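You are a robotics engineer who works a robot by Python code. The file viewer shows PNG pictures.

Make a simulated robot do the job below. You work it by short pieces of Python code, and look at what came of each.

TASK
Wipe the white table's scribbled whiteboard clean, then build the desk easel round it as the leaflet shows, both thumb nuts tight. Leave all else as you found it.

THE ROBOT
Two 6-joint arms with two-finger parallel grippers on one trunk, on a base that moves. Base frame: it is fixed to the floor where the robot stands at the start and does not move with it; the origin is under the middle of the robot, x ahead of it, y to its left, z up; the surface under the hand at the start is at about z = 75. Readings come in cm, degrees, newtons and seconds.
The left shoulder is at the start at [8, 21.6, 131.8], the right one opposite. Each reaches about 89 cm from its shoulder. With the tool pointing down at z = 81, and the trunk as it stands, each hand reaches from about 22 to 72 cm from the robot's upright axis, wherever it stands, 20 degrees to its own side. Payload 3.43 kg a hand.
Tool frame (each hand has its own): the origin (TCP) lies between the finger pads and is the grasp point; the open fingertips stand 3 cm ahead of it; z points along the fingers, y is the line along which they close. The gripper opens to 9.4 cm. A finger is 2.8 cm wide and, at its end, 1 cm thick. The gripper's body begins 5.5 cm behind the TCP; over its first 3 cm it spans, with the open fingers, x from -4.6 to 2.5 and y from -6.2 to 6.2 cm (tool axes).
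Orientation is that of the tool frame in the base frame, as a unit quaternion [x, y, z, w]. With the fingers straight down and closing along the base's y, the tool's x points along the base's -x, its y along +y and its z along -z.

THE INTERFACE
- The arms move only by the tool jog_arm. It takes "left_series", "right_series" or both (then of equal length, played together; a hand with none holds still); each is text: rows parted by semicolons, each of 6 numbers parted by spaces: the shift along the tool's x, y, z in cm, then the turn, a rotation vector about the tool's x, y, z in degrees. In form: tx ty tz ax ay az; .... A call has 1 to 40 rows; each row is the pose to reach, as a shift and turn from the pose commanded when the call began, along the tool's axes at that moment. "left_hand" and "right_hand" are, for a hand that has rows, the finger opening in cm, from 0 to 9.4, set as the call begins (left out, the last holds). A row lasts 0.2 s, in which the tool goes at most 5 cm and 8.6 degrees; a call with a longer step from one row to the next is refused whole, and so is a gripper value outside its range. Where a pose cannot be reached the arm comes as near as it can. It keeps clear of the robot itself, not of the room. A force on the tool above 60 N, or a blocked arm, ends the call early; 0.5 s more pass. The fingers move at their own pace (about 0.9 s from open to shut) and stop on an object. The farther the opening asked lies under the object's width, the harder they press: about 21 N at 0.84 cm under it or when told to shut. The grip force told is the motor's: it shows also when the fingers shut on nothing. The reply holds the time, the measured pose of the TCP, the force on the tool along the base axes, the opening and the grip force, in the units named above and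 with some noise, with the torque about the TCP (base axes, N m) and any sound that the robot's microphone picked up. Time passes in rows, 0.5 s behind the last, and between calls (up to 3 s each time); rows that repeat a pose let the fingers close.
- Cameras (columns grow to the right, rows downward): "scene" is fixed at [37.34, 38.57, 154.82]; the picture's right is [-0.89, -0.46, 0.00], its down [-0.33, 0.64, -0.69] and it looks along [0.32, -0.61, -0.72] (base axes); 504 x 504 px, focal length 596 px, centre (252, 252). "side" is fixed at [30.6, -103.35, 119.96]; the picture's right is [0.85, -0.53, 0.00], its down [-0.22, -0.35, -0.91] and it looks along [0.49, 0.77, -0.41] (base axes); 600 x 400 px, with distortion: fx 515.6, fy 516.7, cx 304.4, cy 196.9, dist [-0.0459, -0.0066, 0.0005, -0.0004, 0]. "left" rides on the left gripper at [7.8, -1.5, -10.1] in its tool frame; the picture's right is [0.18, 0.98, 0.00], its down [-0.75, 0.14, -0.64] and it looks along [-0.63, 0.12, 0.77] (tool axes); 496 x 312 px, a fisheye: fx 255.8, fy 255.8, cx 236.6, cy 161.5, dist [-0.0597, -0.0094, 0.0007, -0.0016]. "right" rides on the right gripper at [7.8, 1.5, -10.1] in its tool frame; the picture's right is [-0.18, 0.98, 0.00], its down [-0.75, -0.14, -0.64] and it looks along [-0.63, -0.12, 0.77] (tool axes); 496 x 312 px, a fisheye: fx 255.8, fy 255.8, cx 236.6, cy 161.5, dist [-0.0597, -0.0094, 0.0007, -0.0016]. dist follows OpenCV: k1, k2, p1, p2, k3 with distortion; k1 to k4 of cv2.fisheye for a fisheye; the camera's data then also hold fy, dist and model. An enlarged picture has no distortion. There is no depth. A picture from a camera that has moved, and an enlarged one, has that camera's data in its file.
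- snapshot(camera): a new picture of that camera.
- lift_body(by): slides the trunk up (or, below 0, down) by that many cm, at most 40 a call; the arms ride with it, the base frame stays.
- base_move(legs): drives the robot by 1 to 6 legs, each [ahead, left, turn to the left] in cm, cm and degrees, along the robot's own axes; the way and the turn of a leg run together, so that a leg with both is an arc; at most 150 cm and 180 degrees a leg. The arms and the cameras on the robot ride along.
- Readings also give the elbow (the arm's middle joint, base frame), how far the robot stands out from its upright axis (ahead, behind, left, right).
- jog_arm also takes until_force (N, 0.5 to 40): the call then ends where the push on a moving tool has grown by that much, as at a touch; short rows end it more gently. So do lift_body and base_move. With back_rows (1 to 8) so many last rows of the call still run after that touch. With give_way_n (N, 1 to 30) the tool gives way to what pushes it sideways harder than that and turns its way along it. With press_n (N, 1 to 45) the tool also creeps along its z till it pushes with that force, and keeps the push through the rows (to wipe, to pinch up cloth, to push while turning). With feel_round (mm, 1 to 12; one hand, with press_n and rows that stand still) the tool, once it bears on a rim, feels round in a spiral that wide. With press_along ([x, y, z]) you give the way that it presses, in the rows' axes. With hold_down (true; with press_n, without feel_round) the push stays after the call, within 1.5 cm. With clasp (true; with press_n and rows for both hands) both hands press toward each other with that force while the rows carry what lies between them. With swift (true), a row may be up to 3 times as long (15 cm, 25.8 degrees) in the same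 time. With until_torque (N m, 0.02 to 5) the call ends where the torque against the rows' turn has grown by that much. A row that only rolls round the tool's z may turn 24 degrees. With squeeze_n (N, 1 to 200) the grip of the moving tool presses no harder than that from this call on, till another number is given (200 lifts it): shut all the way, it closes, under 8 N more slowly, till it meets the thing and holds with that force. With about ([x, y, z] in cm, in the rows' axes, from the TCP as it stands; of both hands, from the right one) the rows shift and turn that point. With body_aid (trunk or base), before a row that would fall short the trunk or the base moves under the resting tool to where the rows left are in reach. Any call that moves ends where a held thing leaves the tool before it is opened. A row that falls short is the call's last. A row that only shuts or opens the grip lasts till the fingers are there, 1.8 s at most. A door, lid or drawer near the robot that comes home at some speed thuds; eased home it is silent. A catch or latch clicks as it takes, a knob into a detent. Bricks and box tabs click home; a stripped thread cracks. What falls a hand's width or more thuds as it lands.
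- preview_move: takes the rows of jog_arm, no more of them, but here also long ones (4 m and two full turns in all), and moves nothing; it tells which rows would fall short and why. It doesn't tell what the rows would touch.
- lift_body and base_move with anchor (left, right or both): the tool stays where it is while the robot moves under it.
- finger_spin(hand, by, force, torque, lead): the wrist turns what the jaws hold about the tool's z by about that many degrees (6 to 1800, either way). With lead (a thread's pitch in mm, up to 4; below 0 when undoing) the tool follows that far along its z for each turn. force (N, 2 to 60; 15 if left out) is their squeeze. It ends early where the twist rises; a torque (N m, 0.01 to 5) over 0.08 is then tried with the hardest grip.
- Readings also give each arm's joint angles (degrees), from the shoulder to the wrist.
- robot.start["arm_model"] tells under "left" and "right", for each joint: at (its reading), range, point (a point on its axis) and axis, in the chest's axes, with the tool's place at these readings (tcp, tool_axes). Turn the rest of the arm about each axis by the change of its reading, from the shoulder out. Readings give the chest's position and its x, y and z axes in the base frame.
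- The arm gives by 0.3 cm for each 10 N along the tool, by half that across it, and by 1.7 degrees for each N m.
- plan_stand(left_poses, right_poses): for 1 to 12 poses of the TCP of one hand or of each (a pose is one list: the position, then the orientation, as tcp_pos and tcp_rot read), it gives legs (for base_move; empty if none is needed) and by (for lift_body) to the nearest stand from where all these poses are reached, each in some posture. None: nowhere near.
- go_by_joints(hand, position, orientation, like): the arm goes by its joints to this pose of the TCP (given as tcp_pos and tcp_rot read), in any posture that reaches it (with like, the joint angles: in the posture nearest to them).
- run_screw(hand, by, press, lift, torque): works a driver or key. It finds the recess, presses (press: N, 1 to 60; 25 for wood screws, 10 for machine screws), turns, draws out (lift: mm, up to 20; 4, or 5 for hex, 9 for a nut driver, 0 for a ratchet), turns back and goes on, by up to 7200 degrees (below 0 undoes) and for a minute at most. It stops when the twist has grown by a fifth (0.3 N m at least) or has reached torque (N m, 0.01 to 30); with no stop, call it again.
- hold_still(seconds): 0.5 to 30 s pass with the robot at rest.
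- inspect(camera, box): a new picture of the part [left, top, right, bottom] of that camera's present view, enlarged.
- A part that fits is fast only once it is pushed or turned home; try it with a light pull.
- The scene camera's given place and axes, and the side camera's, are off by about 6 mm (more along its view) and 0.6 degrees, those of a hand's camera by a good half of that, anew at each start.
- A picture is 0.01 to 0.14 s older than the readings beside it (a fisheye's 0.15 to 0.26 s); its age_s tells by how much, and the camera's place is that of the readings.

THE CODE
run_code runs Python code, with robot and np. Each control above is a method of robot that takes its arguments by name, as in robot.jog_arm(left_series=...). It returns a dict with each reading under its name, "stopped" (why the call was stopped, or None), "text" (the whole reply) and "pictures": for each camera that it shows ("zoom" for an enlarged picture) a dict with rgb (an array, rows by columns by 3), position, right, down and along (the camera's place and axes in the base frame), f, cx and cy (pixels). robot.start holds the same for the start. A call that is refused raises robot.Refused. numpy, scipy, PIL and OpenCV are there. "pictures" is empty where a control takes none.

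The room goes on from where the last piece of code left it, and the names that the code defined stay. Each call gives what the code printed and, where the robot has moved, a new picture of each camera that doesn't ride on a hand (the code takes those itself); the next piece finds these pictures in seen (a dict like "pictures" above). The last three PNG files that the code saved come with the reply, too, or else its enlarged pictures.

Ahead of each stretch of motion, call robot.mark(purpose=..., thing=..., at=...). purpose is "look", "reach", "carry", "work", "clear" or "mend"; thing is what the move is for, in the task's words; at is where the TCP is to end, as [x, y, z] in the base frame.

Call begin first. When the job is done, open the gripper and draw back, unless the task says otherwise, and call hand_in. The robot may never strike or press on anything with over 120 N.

Request:
begin()

```text
The code runs in /workdir/runs/start0.
time: 0.0
left_tcp_pos: [46.56, 24.13, 86.03]
left_tcp_rot: [0.0, 1.0, 0.0, 0.001]
left_ft_force: [-0.4, 0.4, 0.5]
left_torque: [-0.02, -0.04, -0.02]
left_width: 9.42
left_grip_force: 0.0
left_joint angles: [3.8, 7.4, 0.0, 107.9, 0.0, -115.2, -3.8]
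left_elbow: [16.36, 21.77, 96.15]
right_tcp_pos: [47.96, -22.08, 86.13]
right_tcp_rot: [0.0, 1.0, -0.001, 0.0]
right_ft_force: [-0.7, -0.1, -0.3]
right_torque: [-0.02, 0.01, 0.0]
right_width: 9.43
right_grip_force: 0.1
right_joint angles: [0.8, 9.4, 0.0, 105.4, 0.0, -114.8, -0.8]
right_elbow: [17.51, -21.77, 96.73]
trunk travel left (down, up): [-65.0, 19.0]
robot x, y, heading: [-0.01, -0.05, 0.1]
stands out: [52.6, 33.2, 30.5, 30.4]
chest position: [0.07, 0.09, 131.82]
chest axes: [[1.0, 0.0, -0.0002], [0.0, 1.0, 0.0], [0.0002, 0.0, 1.0]]
at 0 s; pictures: scene, side
```

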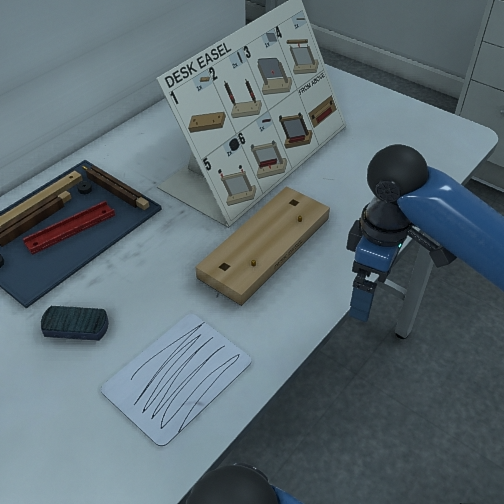

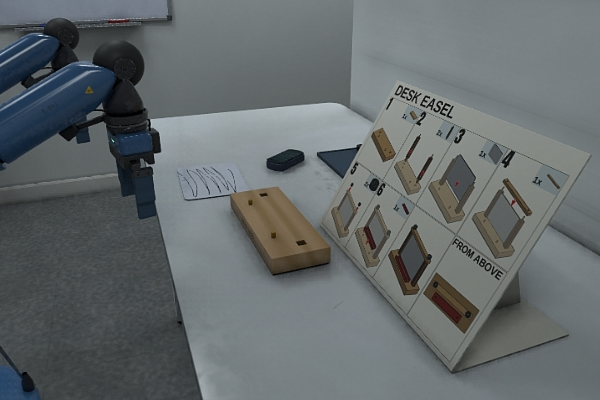

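```python
from PIL import Image
import cv2
print(robot.start.keys())
print(robot.start['arm_model'])
def save(p,name,scale=1):
    im=Image.fromarray(p['rgb'])
    if scale!=1: im=im.resize((int(im.width*scale),int(im.height*scale)),Image.LANCZOS)
    im.save(name)
r=robot.inspect(camera='side',box=[320,70,600,380]); z=r['pictures']['zoom']; print(z['rgb'].shape,{k:v for k,v in z.items() if k!='rgb'}); save(z,'a.png')
r=robot.inspect(camera='scene',box=[150,0,360,230]); z=r['pictures']['zoom']; print(z['rgb'].shape); save(z,'b.png')
r=robot.inspect(camera='scene',box=[0,140,180,320]); z=r['pictures']['zoom']; print(z['rgb'].shape); save(z,'c.png')
```

```text
dict_keys(['stopped', 'text', 'time', 'left_tcp_pos', 'left_tcp_rot', 'left_ft_force', 'left_torque', 'left_width', 'left_grip_force', 'left_joint angles', 'left_elbow', 'right_tcp_pos', 'right_tcp_rot', 'right_ft_force', 'right_torque', 'right_width', 'right_grip_force', 'right_joint angles', 'right_elbow', 'trunk travel left (down, up)', 'robot x, y, heading', 'stands out', 'chest position', 'chest axes', 'pictures', 'arm_model'])
{'left': {'at': [3.81, 7.42, 0.0, 107.86, 0.0, -115.17, -3.81], 'range': [[-107.0, 107.0], [-66.0, 124.0], [0.0, 0.0], [2.0, 147.0], [-164.0, 164.0], [-115.0, 115.0], [-172.0, 172.0]], 'point': [[7.97, 21.56, 10.21], [7.97, 21.56, 0.02], [9.38, 21.66, -10.76], [16.31, 22.12, -35.44], [27.06, 22.83, -34.44], [46.54, 24.13, -25.22], [46.56, 24.13, -32.22]], 'axis': [[-0.0002, 0.0, 1.0], [0.0665, -0.9978, 0.0], [0.0, 0.0, 0.0], [0.0665, -0.9978, 0.0], [-0.9021, -0.0601, -0.4273], [0.0665, -0.9978, 0.0], [-0.0022, -0.0002, 1.0]], 'slides': [False, False, False, False, False, False, False], 'tcp': [46.58, 24.13, -45.72], 'tool_axes': [[-1.0, 0.0, -0.0022], [0.0, 1.0, 0.0002], [0.0022, 0.0002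, -1.0]]}, 'right': {'at': [0.81, 9.4, 0.0, 105.42, 0.0, -114.82, -0.81], 'range': [[-107.0, 107.0], [-66.0, 124.0], [0.0, 0.0], [2.0, 147.0], [-164.0, 164.0], [-115.0, 115.0], [-172.0, 172.0]], 'point': [[7.97, -21.56, 10.21], [7.97, -21.56, 0.02], [9.75, -21.59, -10.7], [17.55, -21.7, -35.13], [28.32, -21.85, -34.22], [47.92, -22.13, -25.15], [47.92, -22.13, -32.15]], 'axis': [[0.0002, 0.0, -1.0], [-0.0141, -0.9999, 0.0], [0.0, 0.0, 0.0], [-0.0141, -0.9999, 0.0], [0.9074, -0.0128, 0.42], [-0.0141, -0.9999, 0.0001], [0.0003, -0.0001, -1.0]], 'slides': [False, False, False, False, False, False, False], 'tcp': [47.93, -22.13, -45.65], 'tool_axes': [[-1.0, 0.0, -0.0003], [0.0, 1.0, -0.0001], [0.0003, -0.0001, -1.0]]}}
(396, 600, 3) {'position': array([  30.6 , -103.35,  119.96]), 'right': array([ 0.8466, -0.5322,  0.    ]), 'down': array([-0.2177, -0.3463, -0.9125]), 'along': array([ 0.4857,  0.7726, -0.409 ]), 'f': 645.1, 'cx': 204.8, 'cy': 161.7, 'age_s': 0.106}
(504, 504, 3)
(504, 504, 3)
at 0 s; pictures: a.png, b.png, c.png
```

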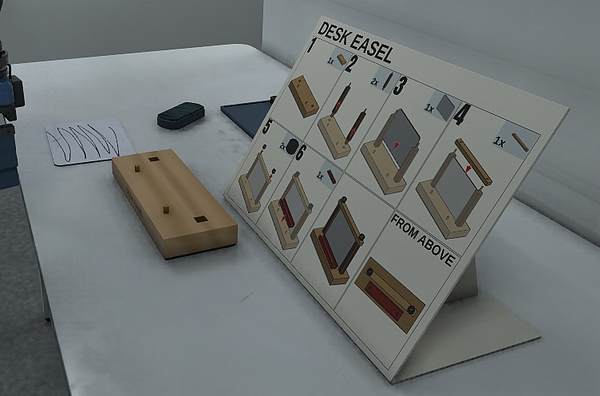

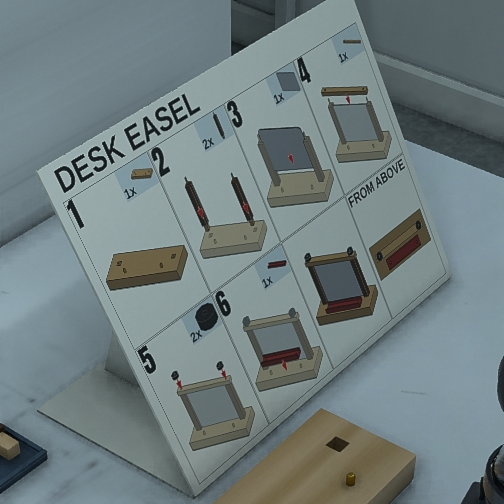

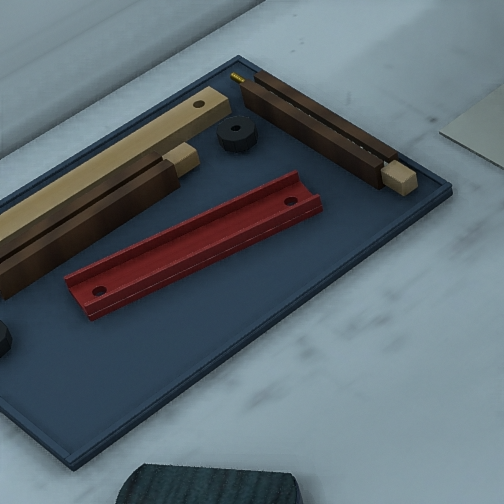

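```python
def zoom(cam,box,name=None,scale=1):
    z=robot.inspect(camera=cam,box=box)['pictures']['zoom']
    if name: save(z,name,scale)
    return z
zoom('scene',[170,55,270,155],'a.png',1.8)
zoom('scene',[245,10,345,110],'b.png',1.8)
zoom('scene',[245,85,345,185],'c.png',1.8)
```

```text
at 0 s; pictures: a.png, b.png, c.png
```

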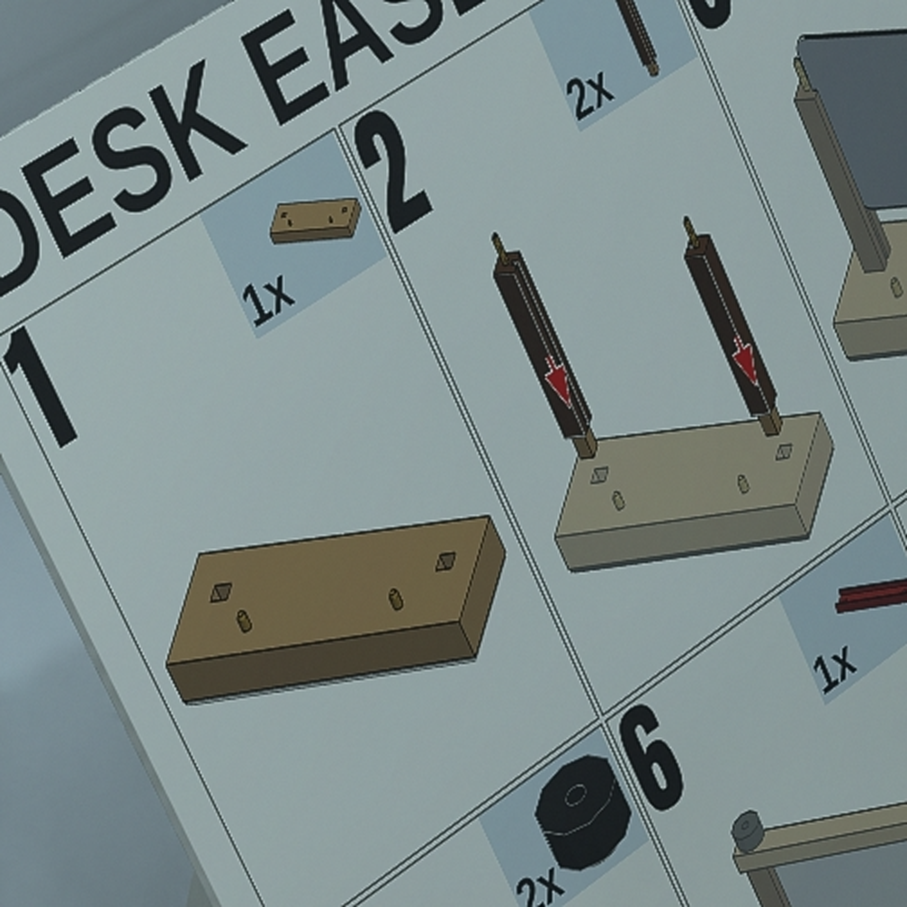

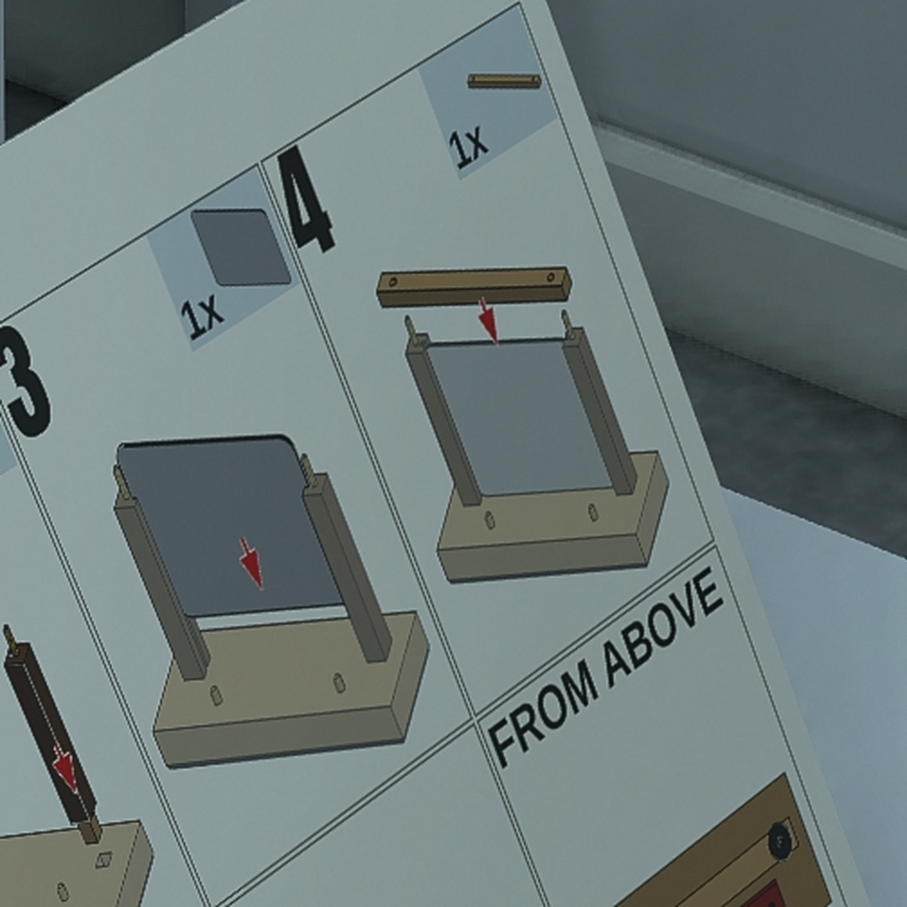

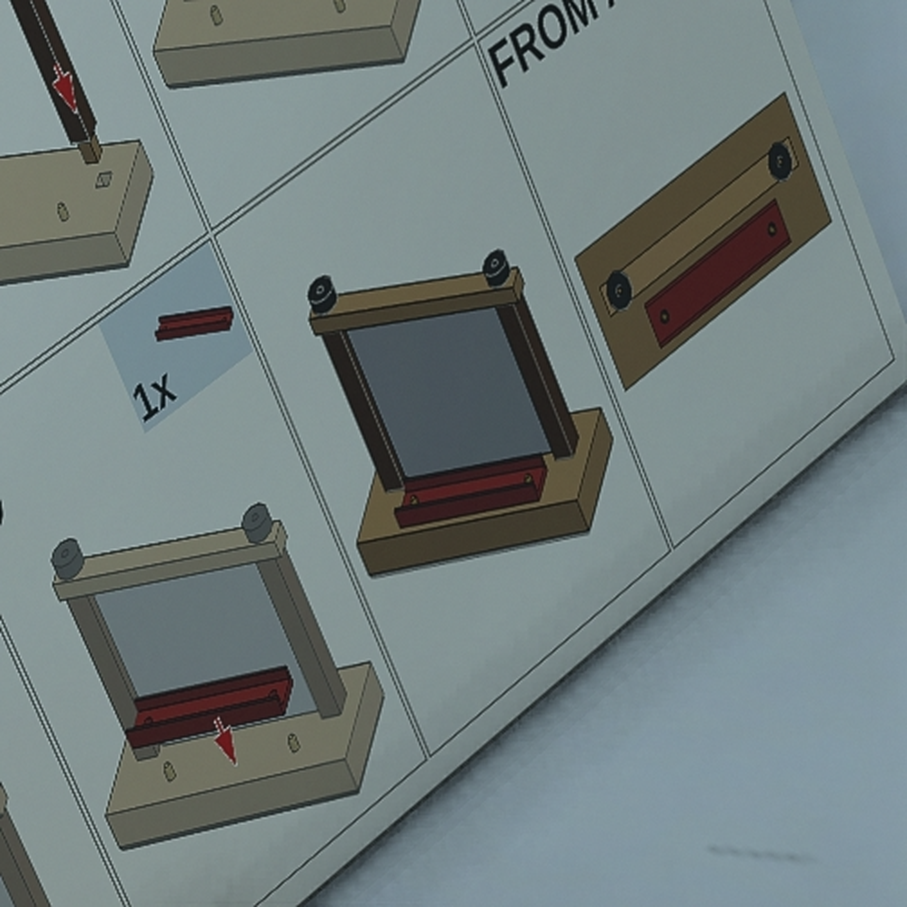

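```python
zoom('side',[355,105,490,210],'a.png',1.8)
zoom('side',[410,140,560,260],'b.png',1.8)
zoom('side',[325,175,485,335],'c.png',1.8)
```

```text
at 0 s; pictures: a.png, b.png, c.png
```

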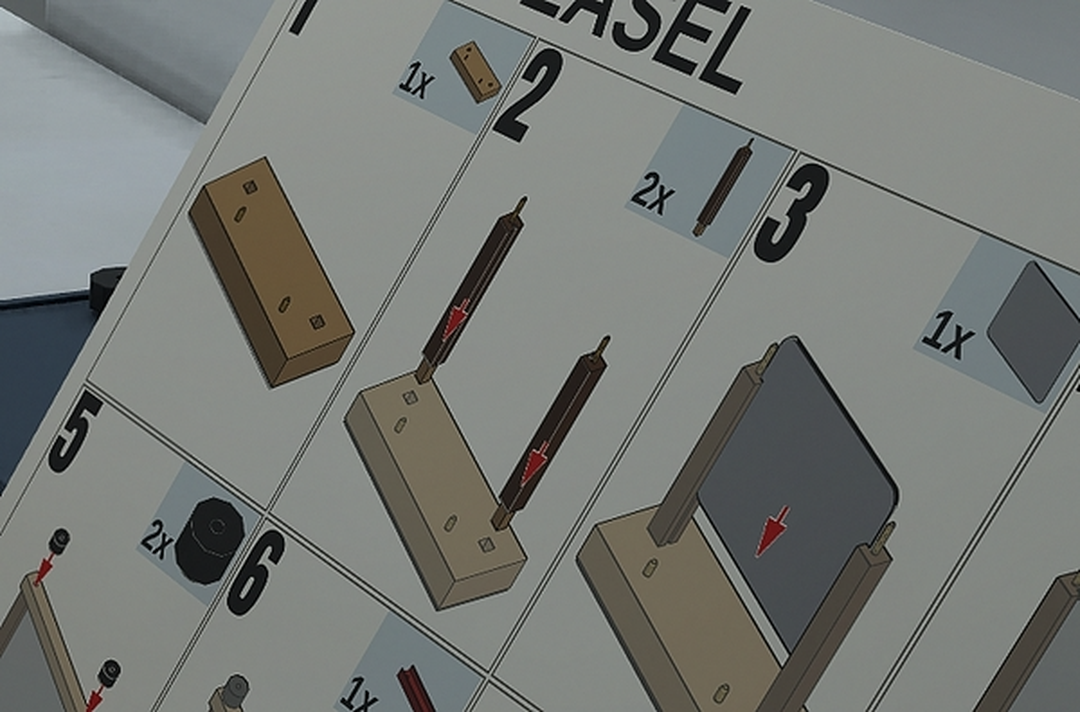

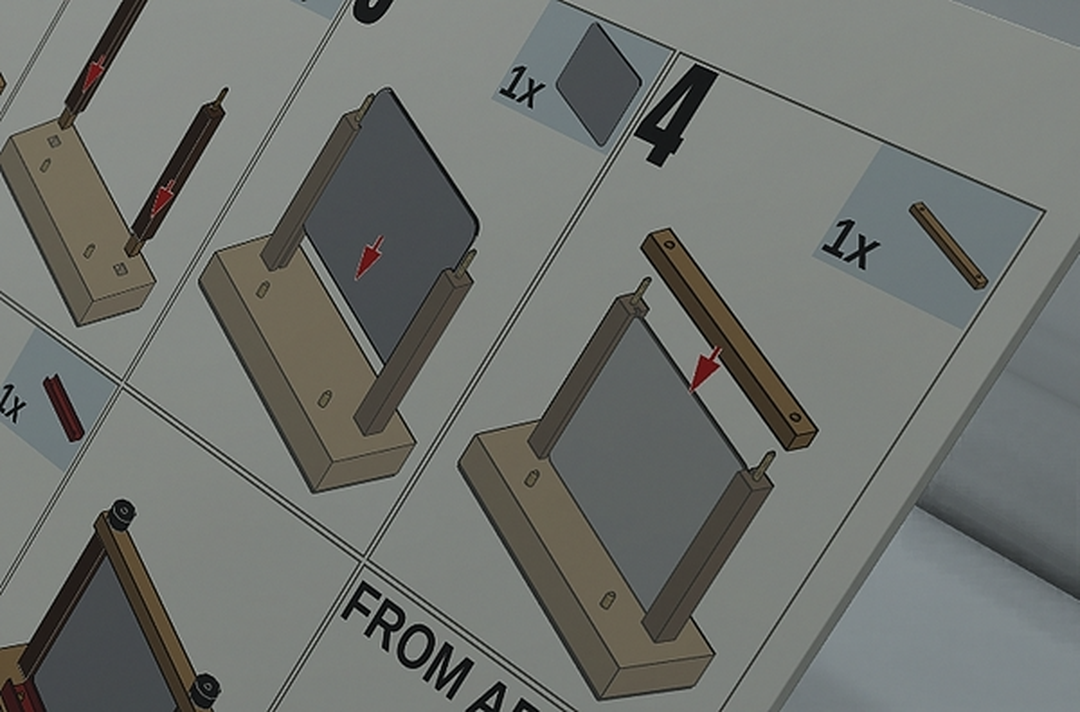

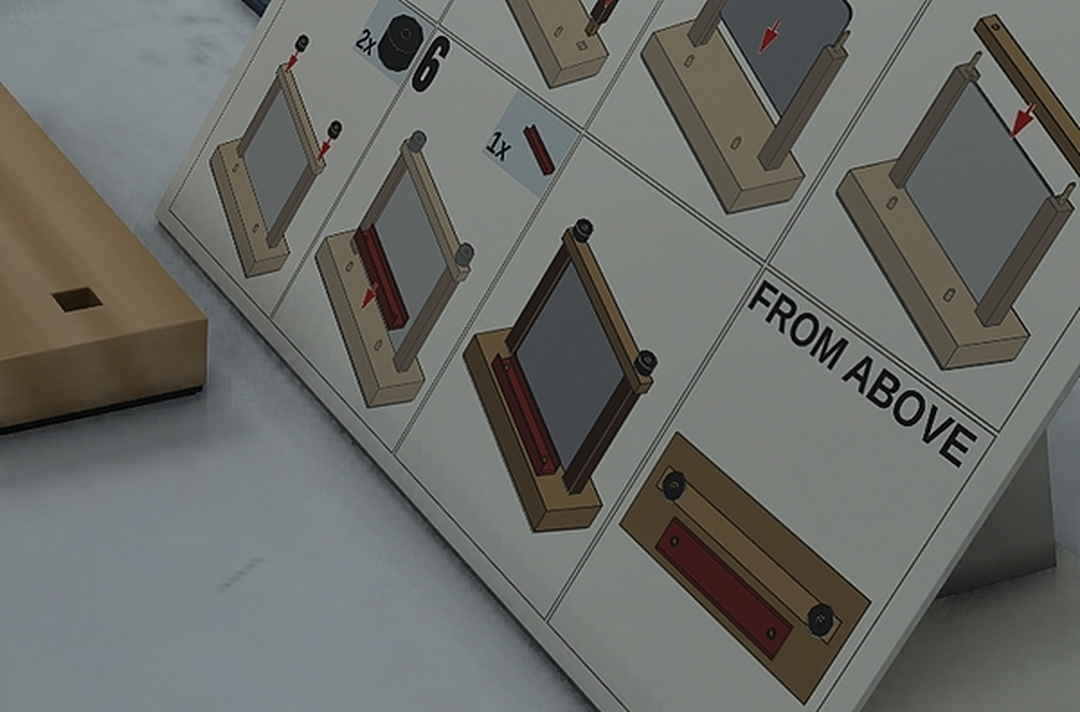

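```python
Zb=zoom('scene',[185,170,345,330],'a.png',2)
Zw=zoom('scene',[90,295,265,470],'b.png',2)
Ze=zoom('scene',[30,280,120,370],'c.png',2)
for z in (Zb,Zw,Ze): print({k:v for k,v in z.items() if k!='rgb'})
```

```text
{'position': array([ 37.34,  38.57, 154.82]), 'right': array([-0.8893, -0.4574,  0.    ]), 'down': array([-0.3315,  0.6445, -0.689 ]), 'along': array([ 0.3151, -0.6127, -0.7247]), 'f': 1877.2, 'cx': 211.1, 'cy': 258.3, 'age_s': 0.11}
{'position': array([ 37.34,  38.57, 154.82]), 'right': array([-0.8893, -0.4574,  0.    ]), 'down': array([-0.3315,  0.6445, -0.689 ]), 'along': array([ 0.3151, -0.6127, -0.7247]), 'f': 1716.3, 'cx': 466.6, 'cy': -123.8, 'age_s': 0.11}
{'position': array([ 37.34,  38.57, 154.82]), 'right': array([-0.8893, -0.4574,  0.    ]), 'down': array([-0.3315,  0.6445, -0.689 ]), 'along': array([ 0.3151, -0.6127, -0.7247]), 'f': 3337.2, 'cx': 1243.2, 'cy': -156.8, 'age_s': 0.11}
at 0 s; pictures: a.png, b.png, c.png
```

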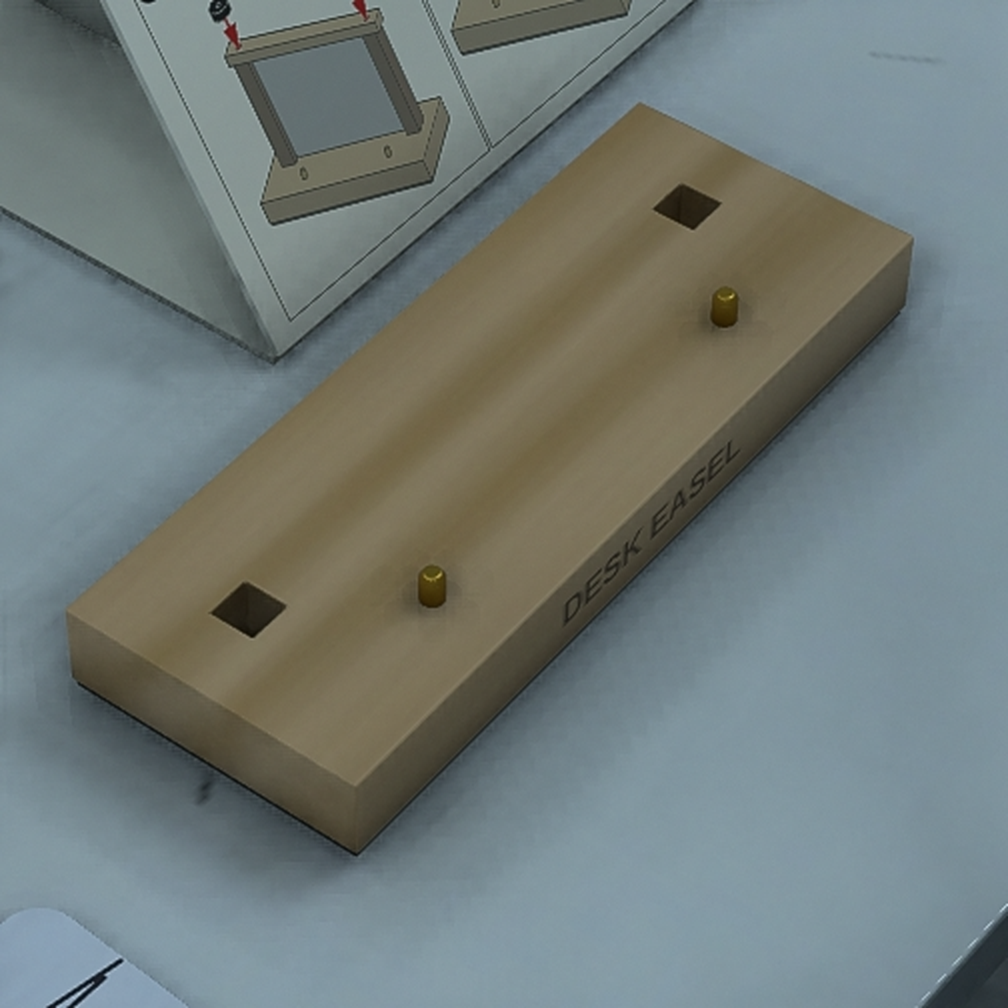

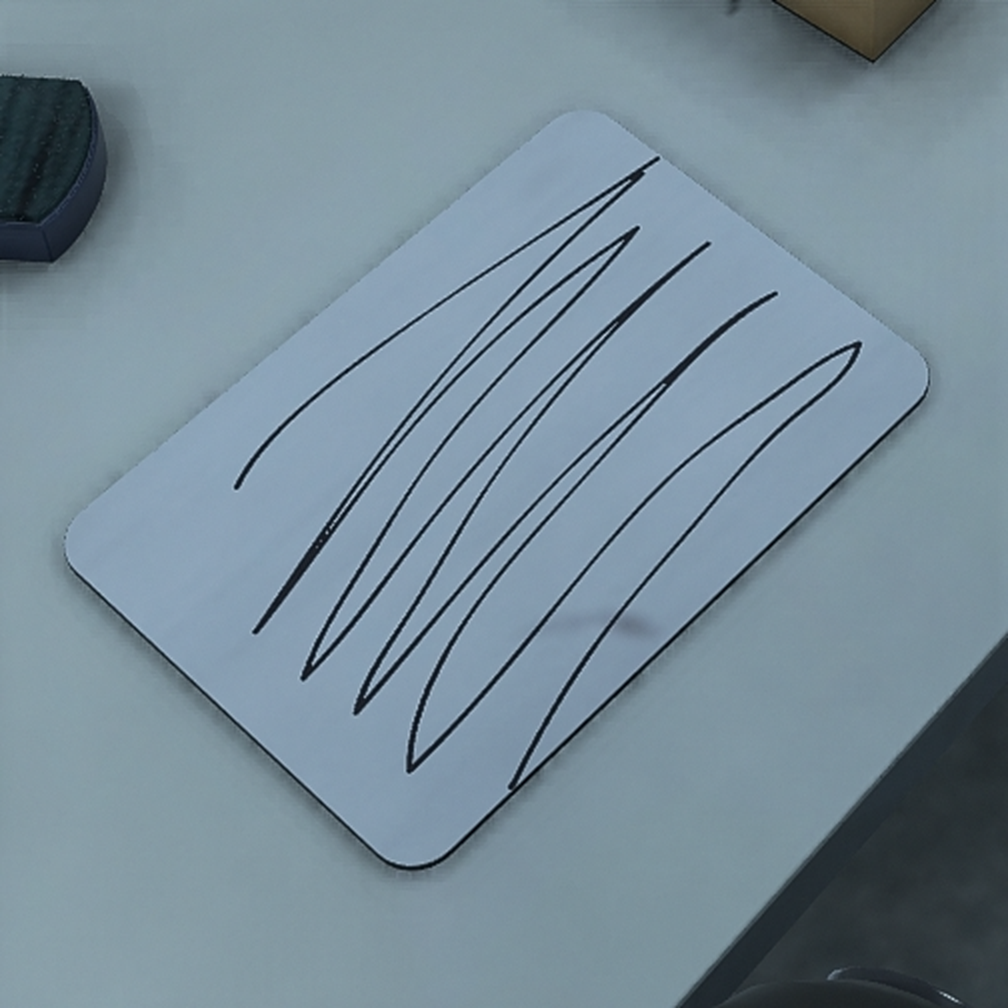

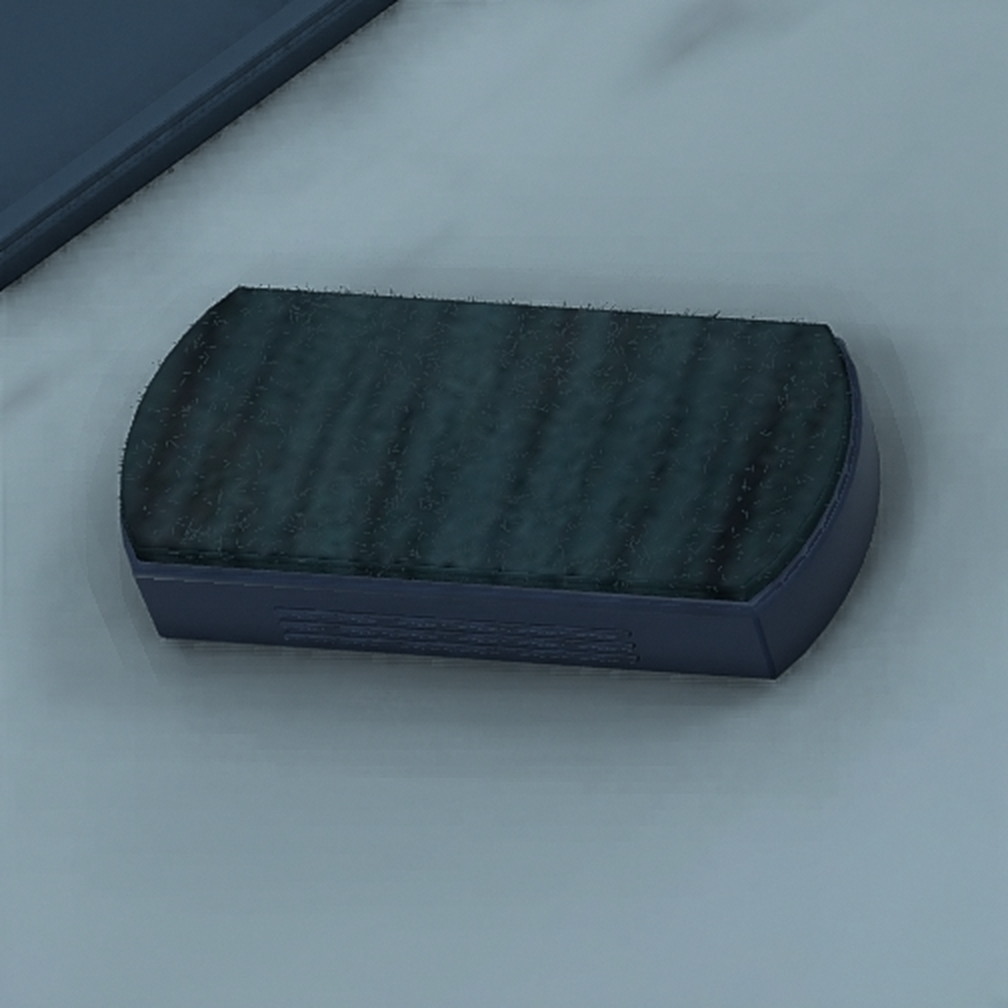

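```python
Sb=zoom('side',[215,175,350,285],'a.png',2)
Sw=zoom('side',[165,135,315,215],'b.png',2)
for z in (Sb,Sw): print({k:v for k,v in z.items() if k!='rgb'})
L0=robot.snapshot(camera='left')['pictures']['left']
R0=robot.snapshot(camera='right')['pictures']['right']
print({k:v for k,v in L0.items() if k!='rgb'})
Image.fromarray(np.vstack([L0['rgb'],R0['rgb']])).resize((992,1248),Image.LANCZOS).save('c.png')
```

```text
{'position': array([  30.6 , -103.35,  119.96]), 'right': array([ 0.8466, -0.5322,  0.    ]), 'down': array([-0.2177, -0.3463, -0.9125]), 'along': array([ 0.4857,  0.7726, -0.409 ]), 'f': 1854.4, 'cx': 378.9, 'cy': 78.7, 'age_s': 0.106}
{'position': array([  30.6 , -103.35,  119.96]), 'right': array([ 0.8466, -0.5322,  0.    ]), 'down': array([-0.2177, -0.3463, -0.9125]), 'along': array([ 0.4857,  0.7726, -0.409 ]), 'f': 2055.3, 'cx': 557.7, 'cy': 285.3, 'age_s': 0.106}
{'position': array([38.78, 22.57, 96.09]), 'right': array([-0.1852,  0.9827,  0.0015]), 'down': array([0.7522, 0.1407, 0.6438]), 'along': array([ 0.6324,  0.1204, -0.7653]), 'f': 255.8, 'cx': 236.6, 'cy': 161.5, 'fy': 255.8, 'dist': array([-0.0597, -0.0094,  0.0007, -0.0016]), 'model': 'fisheye', 'age_s': 0.156}
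at 0 s; pictures: a.png, b.png, c.png
```

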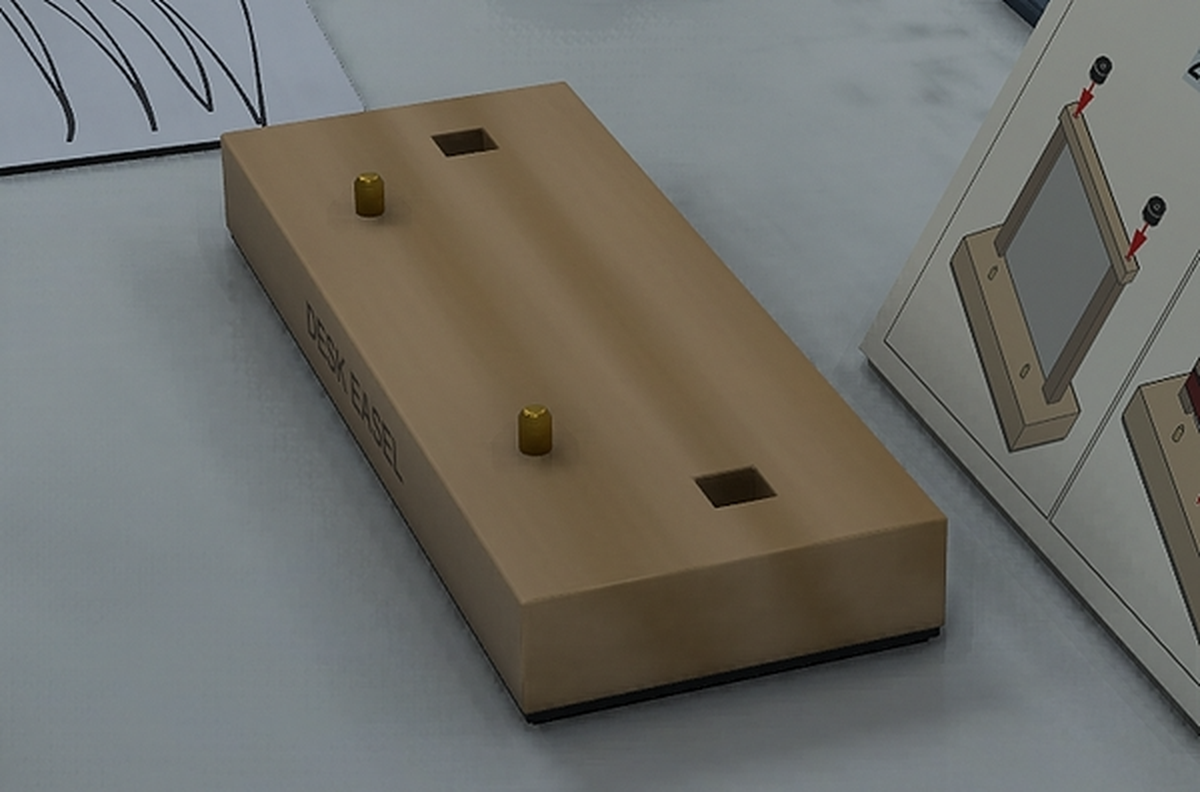

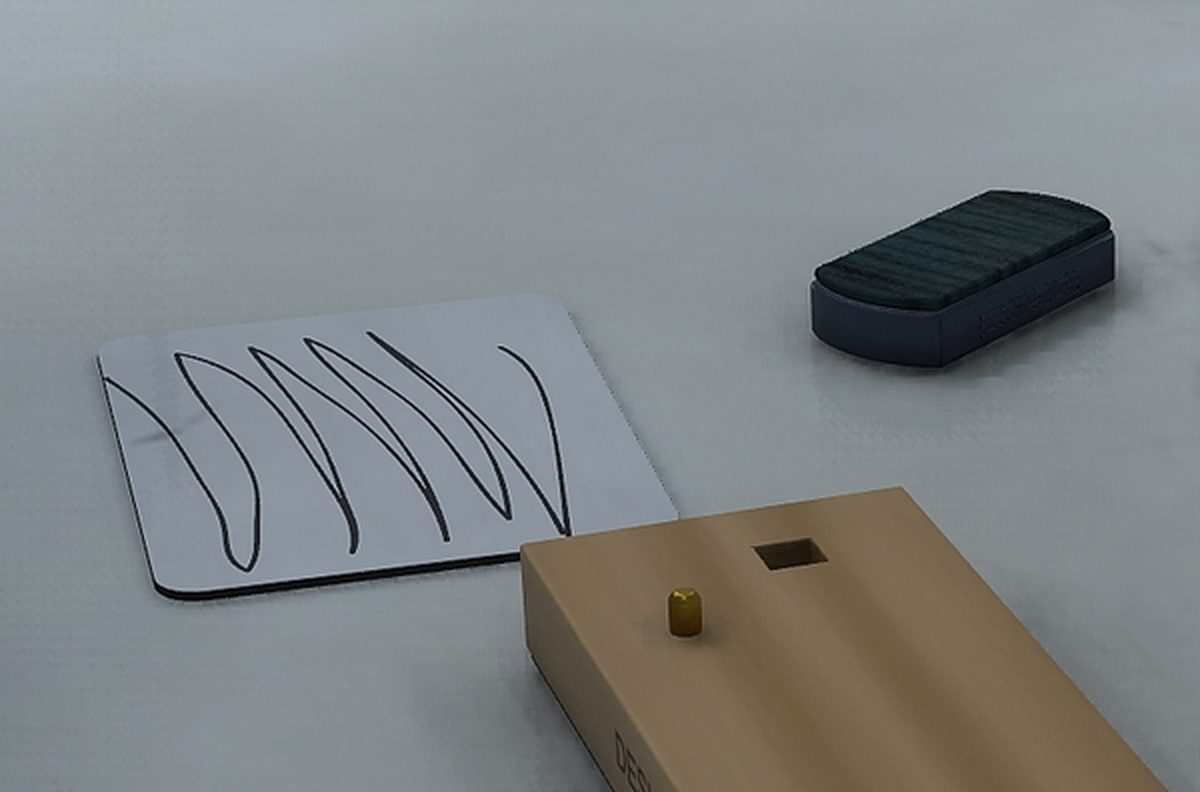

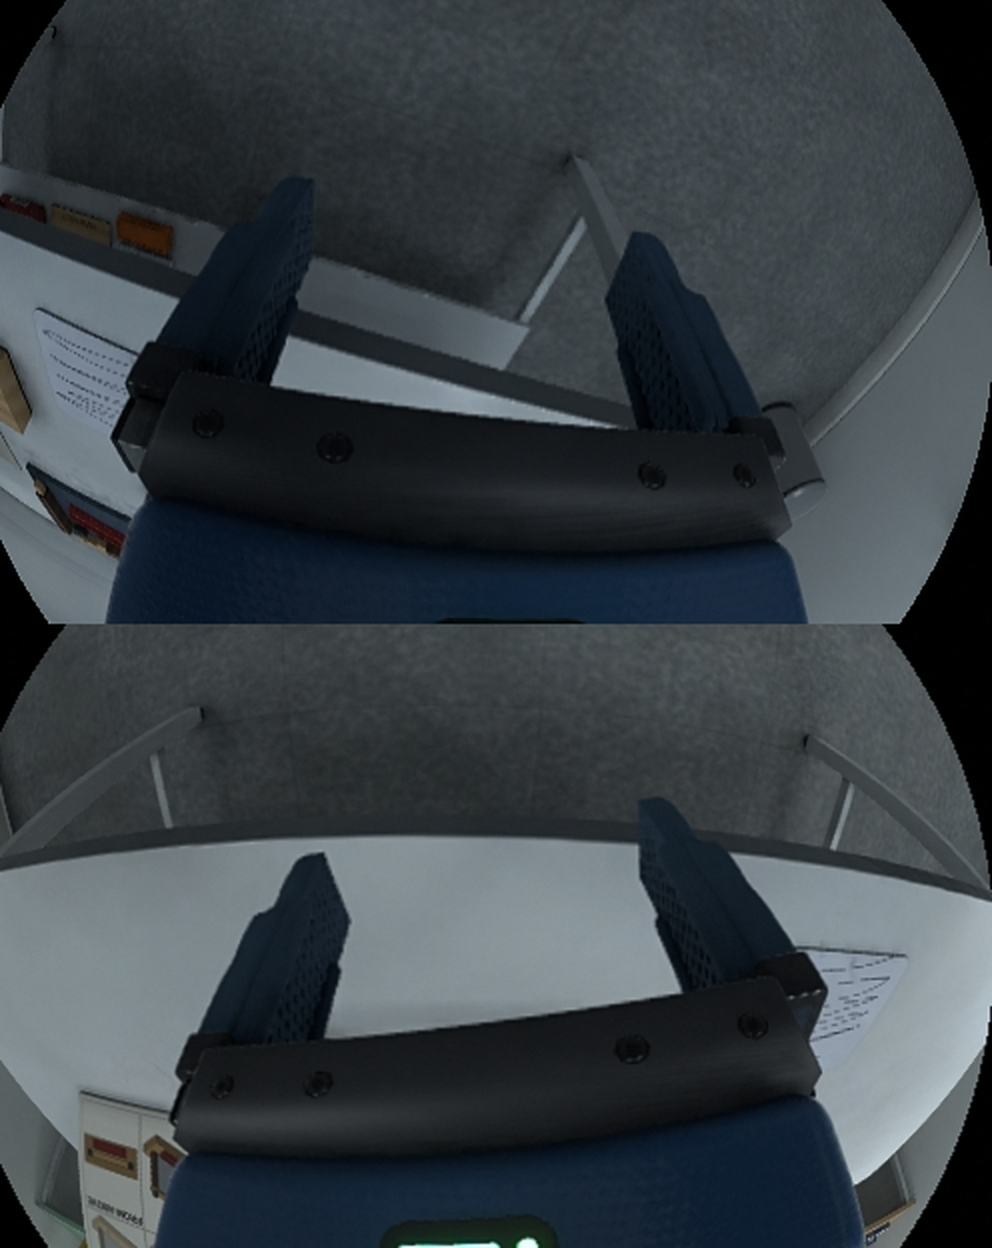

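```python
np.set_printoptions(precision=2,suppress=True,linewidth=150)
def ray(p,u,v,s=1):
    # u,v in picture scaled by s (pixel centres)
    u=(u+0.5)/s-0.5; v=(v+0.5)/s-0.5
    x=(u-p['cx'])/p['f']; y=(v-p['cy'])/p.get('fy',p['f'])
    if p.get('model')=='fisheye':
        K=np.array([[p['f'],0,p['cx']],[0,p['fy'],p['cy']],[0,0,1.]])
        td=np.hypot(x,y); k=p['dist']; t=td
        for _ in range(20): t=td/(1+k[0]*t**2+k[1]*t**4+k[2]*t**6+k[3]*t**8)
        d=np.sin(t)*(x*p['right']+y*p['down'])/max(td,1e-9)+np.cos(t)*p['along']
        return np.array(p['position']),d/np.linalg.norm(d)
    if 'dist' in p and p['dist'] is not None:
        K=np.array([[p['f'],0,p['cx']],[0,p['fy'],p['cy']],[0,0,1.]])
        x,y=cv2.undistortPoints(np.array([[[u,v]]],float),K,np.array(p['dist'],float))[0,0]
    d=x*np.array(p['right'])+y*np.array(p['down'])+np.array(p['along'])
    return np.array(p['position']),d/np.linalg.norm(d)
def onz(p,u,v,z,s=1):
    o,d=ray(p,u,v,s); return o+d*(z-o[2])/d[2]
def tri(*rays):
    A=np.zeros((3,3));b=np.zeros(3)
    for o,d in rays:
        M=np.eye(3)-np.outer(d,d);A+=M;b+=M@o
    X=np.linalg.solve(A,b)
    return X,[round(float(np.linalg.norm(np.cross(X-o,d))),2) for o,d in rays]
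def proj(p,X,s=1):
    d=np.array(X)-p['position']; x=d@p['right'];y=d@p['down'];z=d@p['along']
    if p.get('model')=='fisheye':
        r=np.hypot(x,y);t=np.arctan2(r,z);k=p['dist'];td=t*(1+k[0]*t**2+k[1]*t**4+k[2]*t**6+k[3]*t**8)
        u=p['cx']+p['f']*td*x/r; v=p['cy']+p['fy']*td*y/r
    else:
        u=p['cx']+p['f']*x/z; v=p['cy']+p.get('fy',p['f'])*y/z
    return np.array([(u+.5)*s-.5,(v+.5)*s-.5])
pairs={'c_nearL':((357,786),(221,134)),'c_farL':((67,611),(566,82)),'c_farR':((640,102),(947,519)),'c_nearR':((914,238),(524,603)),
'holeL':((248,609),(465,142)),'holeR':((687,206),(735,486)),'pinL':((432,570),(369,177)),'pinR':((725,291),(535,409)),'botNR':((903,311),(531,724))}
for k,(a,b) in pairs.items(): print(k,*tri(ray(Zb,*a,2),ray(Sb,*b,2)))
pairs={'s1':((237,488),(500,347)),'s2':((255,632),(369,333)),'s3':((304,679),(306,339)),'s4':((357,713),(250,348)),'s5':((410,771),(177,354)),'s6':((859,344),(247,571)),'s7':((775,293),(352,552)),'s8':((709,243),(446,540))}
for k,(a,b) in pairs.items(): print(k,*tri(ray(Zw,*a,2),ray(Sw,*b,2)))
pairs={'e1':((240,288),(1110,222)),'e2':((828,325),(942,306)),'e3':((752,602),(812,281)),'e4':((775,679),(812,332))}
for k,(a,b) in pairs.items(): print(k,*tri(ray(Ze,*a,2),ray(Sw,*b,2)))
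S0=robot.start['pictures']['scene'];D0=robot.start['pictures']['side']
print({k:v for k,v in D0.items() if k!='rgb'})
for uv in [(180,500),(250,418),(345,315),(495,150),(480,128),(330,72)]: print(uv,onz(S0,*uv,75))
print('tray');
for uv in [(26,305),(161,208),(86,160),(0,282)]: print(uv,onz(S0,*uv,75.5))
print('leaflet',onz(S0,229,225,75),onz(S0,345,128,75),onz(S0,158,188,75))
```

```text
c_nearL [ 67.66 -16.39  78.75] [0.15, 0.15]
c_farL [ 77.56 -18.22  78.75] [0.11, 0.11]
c_farR [ 72.49 -44.61  78.88] [0.01, 0.01]
c_nearR [ 62.66 -42.78  78.85] [0.12, 0.12]
holeL [ 73.14 -20.49  78.8 ] [0.08, 0.08]
holeR [ 69.22 -40.87  78.89] [0.04, 0.04]
pinL [ 68.89 -23.22  79.83] [0.07, 0.07]
pinR [ 66.27 -36.93  79.91] [0.04, 0.04]
botNR [ 62.72 -42.8   75.79] [0.12, 0.12]
s1 [76.06  3.86 75.68] [0.17, 0.17]
s2 [73.22  7.12 75.65] [0.19, 0.19]
s3 [71.38  7.64 75.65] [0.22, 0.22]
s4 [69.66  7.81 75.65] [0.22, 0.22]
s5 [67.63  8.52 75.64] [0.24, 0.24]
s6 [63.58 -7.65 75.68] [0.2, 0.2]
s7 [66.39 -8.04 75.71] [0.17, 0.17]
s8 [68.83 -8.65 75.73] [0.16, 0.16]
e1 [94.81 -0.8  77.58] [0.06, 0.06]
e2 [86.77 -4.26 77.48] [0.07, 0.07]
e3 [84.81  0.16 77.28] [0.06, 0.06]
e4 [84.77  0.25 75.6 ] [0.1, 0.1]
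{'position': array([  30.6 , -103.35,  119.96]), 'right': array([ 0.85, -0.53,  0.  ]), 'down': array([-0.22, -0.35, -0.91]), 'along': array([ 0.49,  0.77, -0.41]), 'f': 515.6, 'cx': 304.4, 'cy': 196.9, 'fy': 516.7, 'dist': array([-0.05, -0.01,  0.  , -0.  ,  0.  ]), 'model': 'radial', 'age_s': 0.106}
(180, 500) [59.8  15.75 75.  ]
(250, 418) [57.    0.98 75.  ]
(345, 315) [ 51.48 -23.08  75.  ]
(495, 150) [ 38.55 -81.08  75.  ]
(480, 128) [ 43.36 -88.    75.  ]
(330, 72) [ 83.51 -95.43  75.  ]
tray
(26, 305) [100.2    0.03  75.5 ]
(161, 208) [ 93.3  -30.93  75.5 ]
(86, 160) [116.11 -36.45  75.5 ]
(0, 282) [107.79  -1.83  75.5 ]
leaflet [ 79.29 -33.28  75.  ] [ 71.02 -73.77  75.  ] [ 97.57 -36.23  75.  ]
at 0 s; pictures: none, as the robot has not moved
```

```python
G1=zoom('side',[40,20,220,230],'a.png',2)
G2=zoom('side',[0,200,300,400],'b.png',1.8)
G3=zoom('scene',[300,130,504,350],'c.png',2)
for z in (G1,G2,G3): print({k:v for k,v in z.items() if k in('f','cx','cy')})
```

```text
{'f': 956.0, 'cx': 585.5, 'cy': 333.8}
{'f': 996.5, 'cx': 605.8, 'cy': -5.9}
{'f': 1365.2, 'cx': -73.3, 'cy': 279.5}
at 0 s; pictures: a.png, b.png, c.png
```

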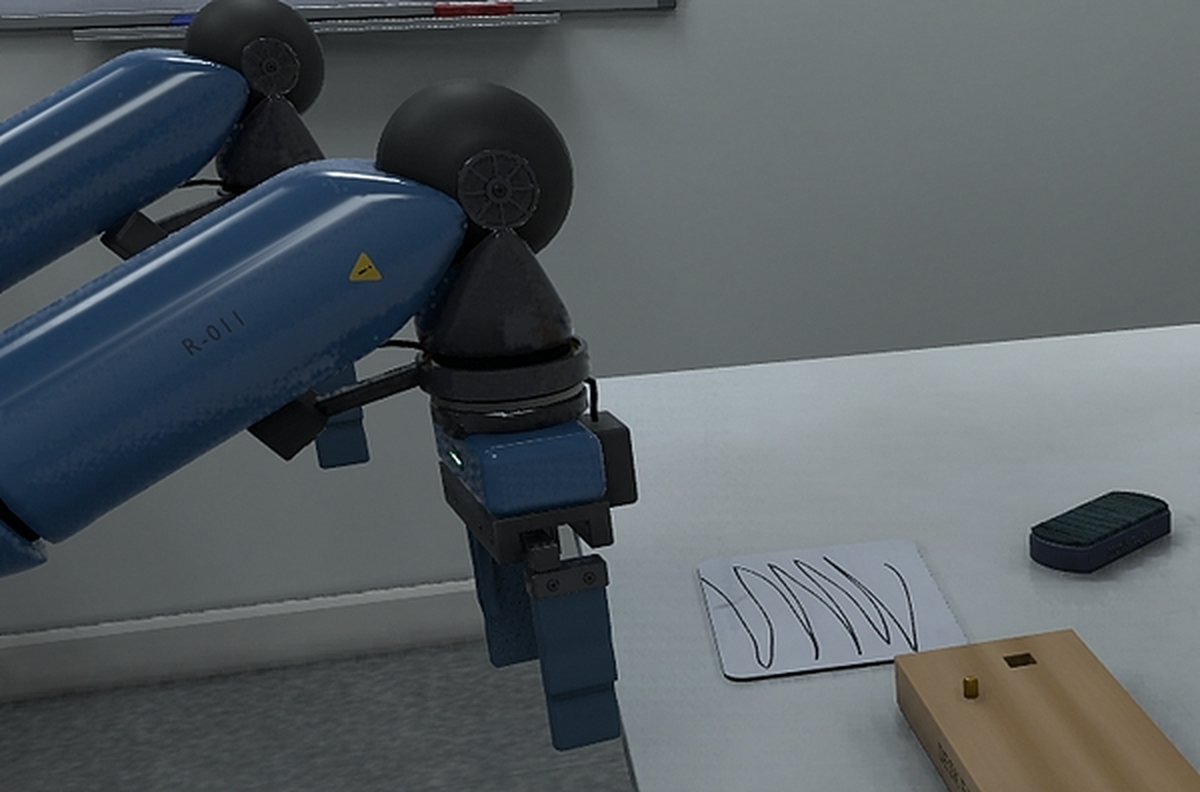

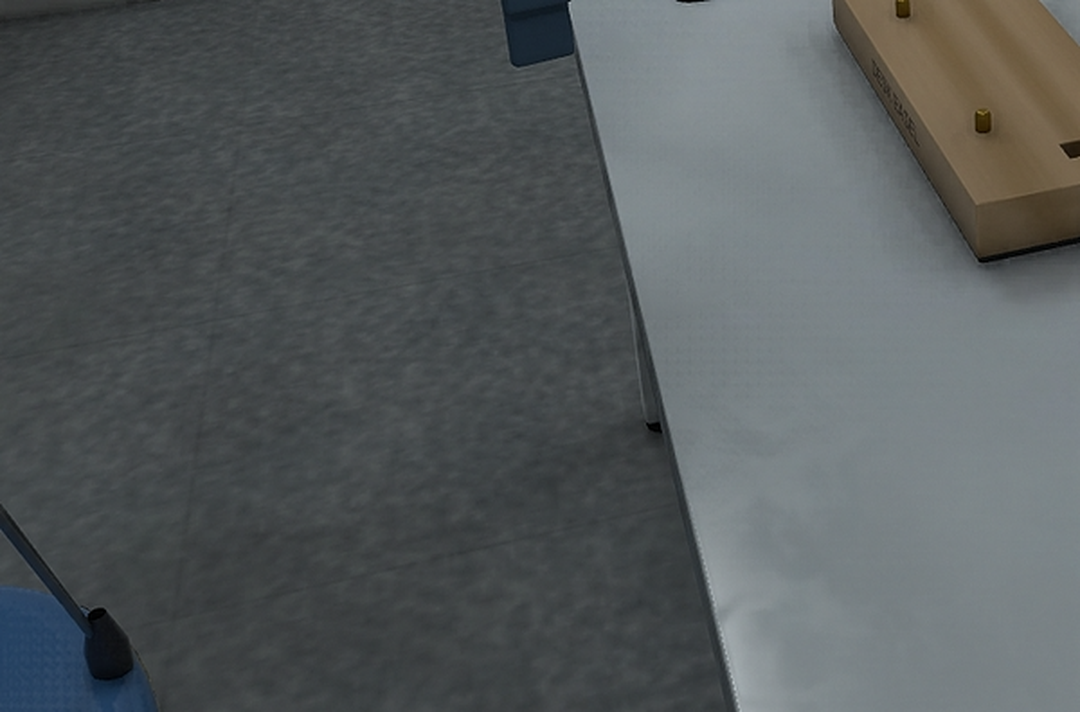

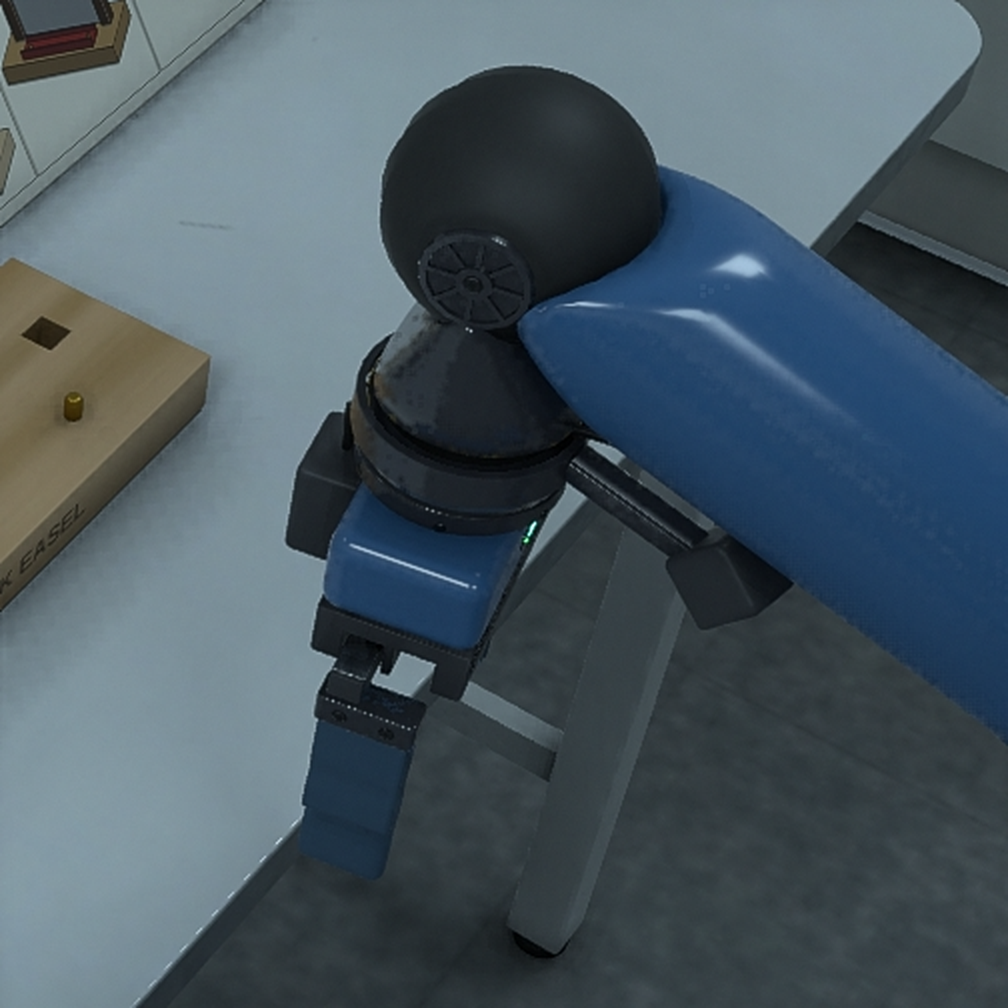

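```python
U1=zoom('left',[0,40,330,240],'a.png',2)
U2=zoom('left',[0,200,110,312],'b.png',2)
U3=zoom('right',[20,0,480,200],'c.png',2)
for z in (U1,U2,U3): print({k:v for k,v in z.items() if k!='rgb'})
```

```text
{'position': array([38.78, 22.57, 96.09]), 'right': array([-0.19,  0.98,  0.  ]), 'down': array([0.75, 0.14, 0.64]), 'along': array([ 0.63,  0.12, -0.77]), 'f': 183.3, 'cx': 392.9, 'cy': 392.9, 'age_s': 0.156}
{'position': array([38.78, 22.57, 96.09]), 'right': array([-0.19,  0.98,  0.  ]), 'down': array([0.75, 0.14, 0.64]), 'along': array([ 0.63,  0.12, -0.77]), 'f': 251.1, 'cx': 538.3, 'cy': -42.6, 'age_s': 0.156}
{'position': array([ 40.2 , -20.67,  96.25]), 'right': array([ 0.18,  0.98, -0.  ]), 'down': array([ 0.75, -0.14,  0.64]), 'along': array([ 0.63, -0.12, -0.77]), 'f': 115.6, 'cx': 247.8, 'cy': 247.8, 'age_s': 0.207}
at 0 s; pictures: a.png, b.png, c.png
```

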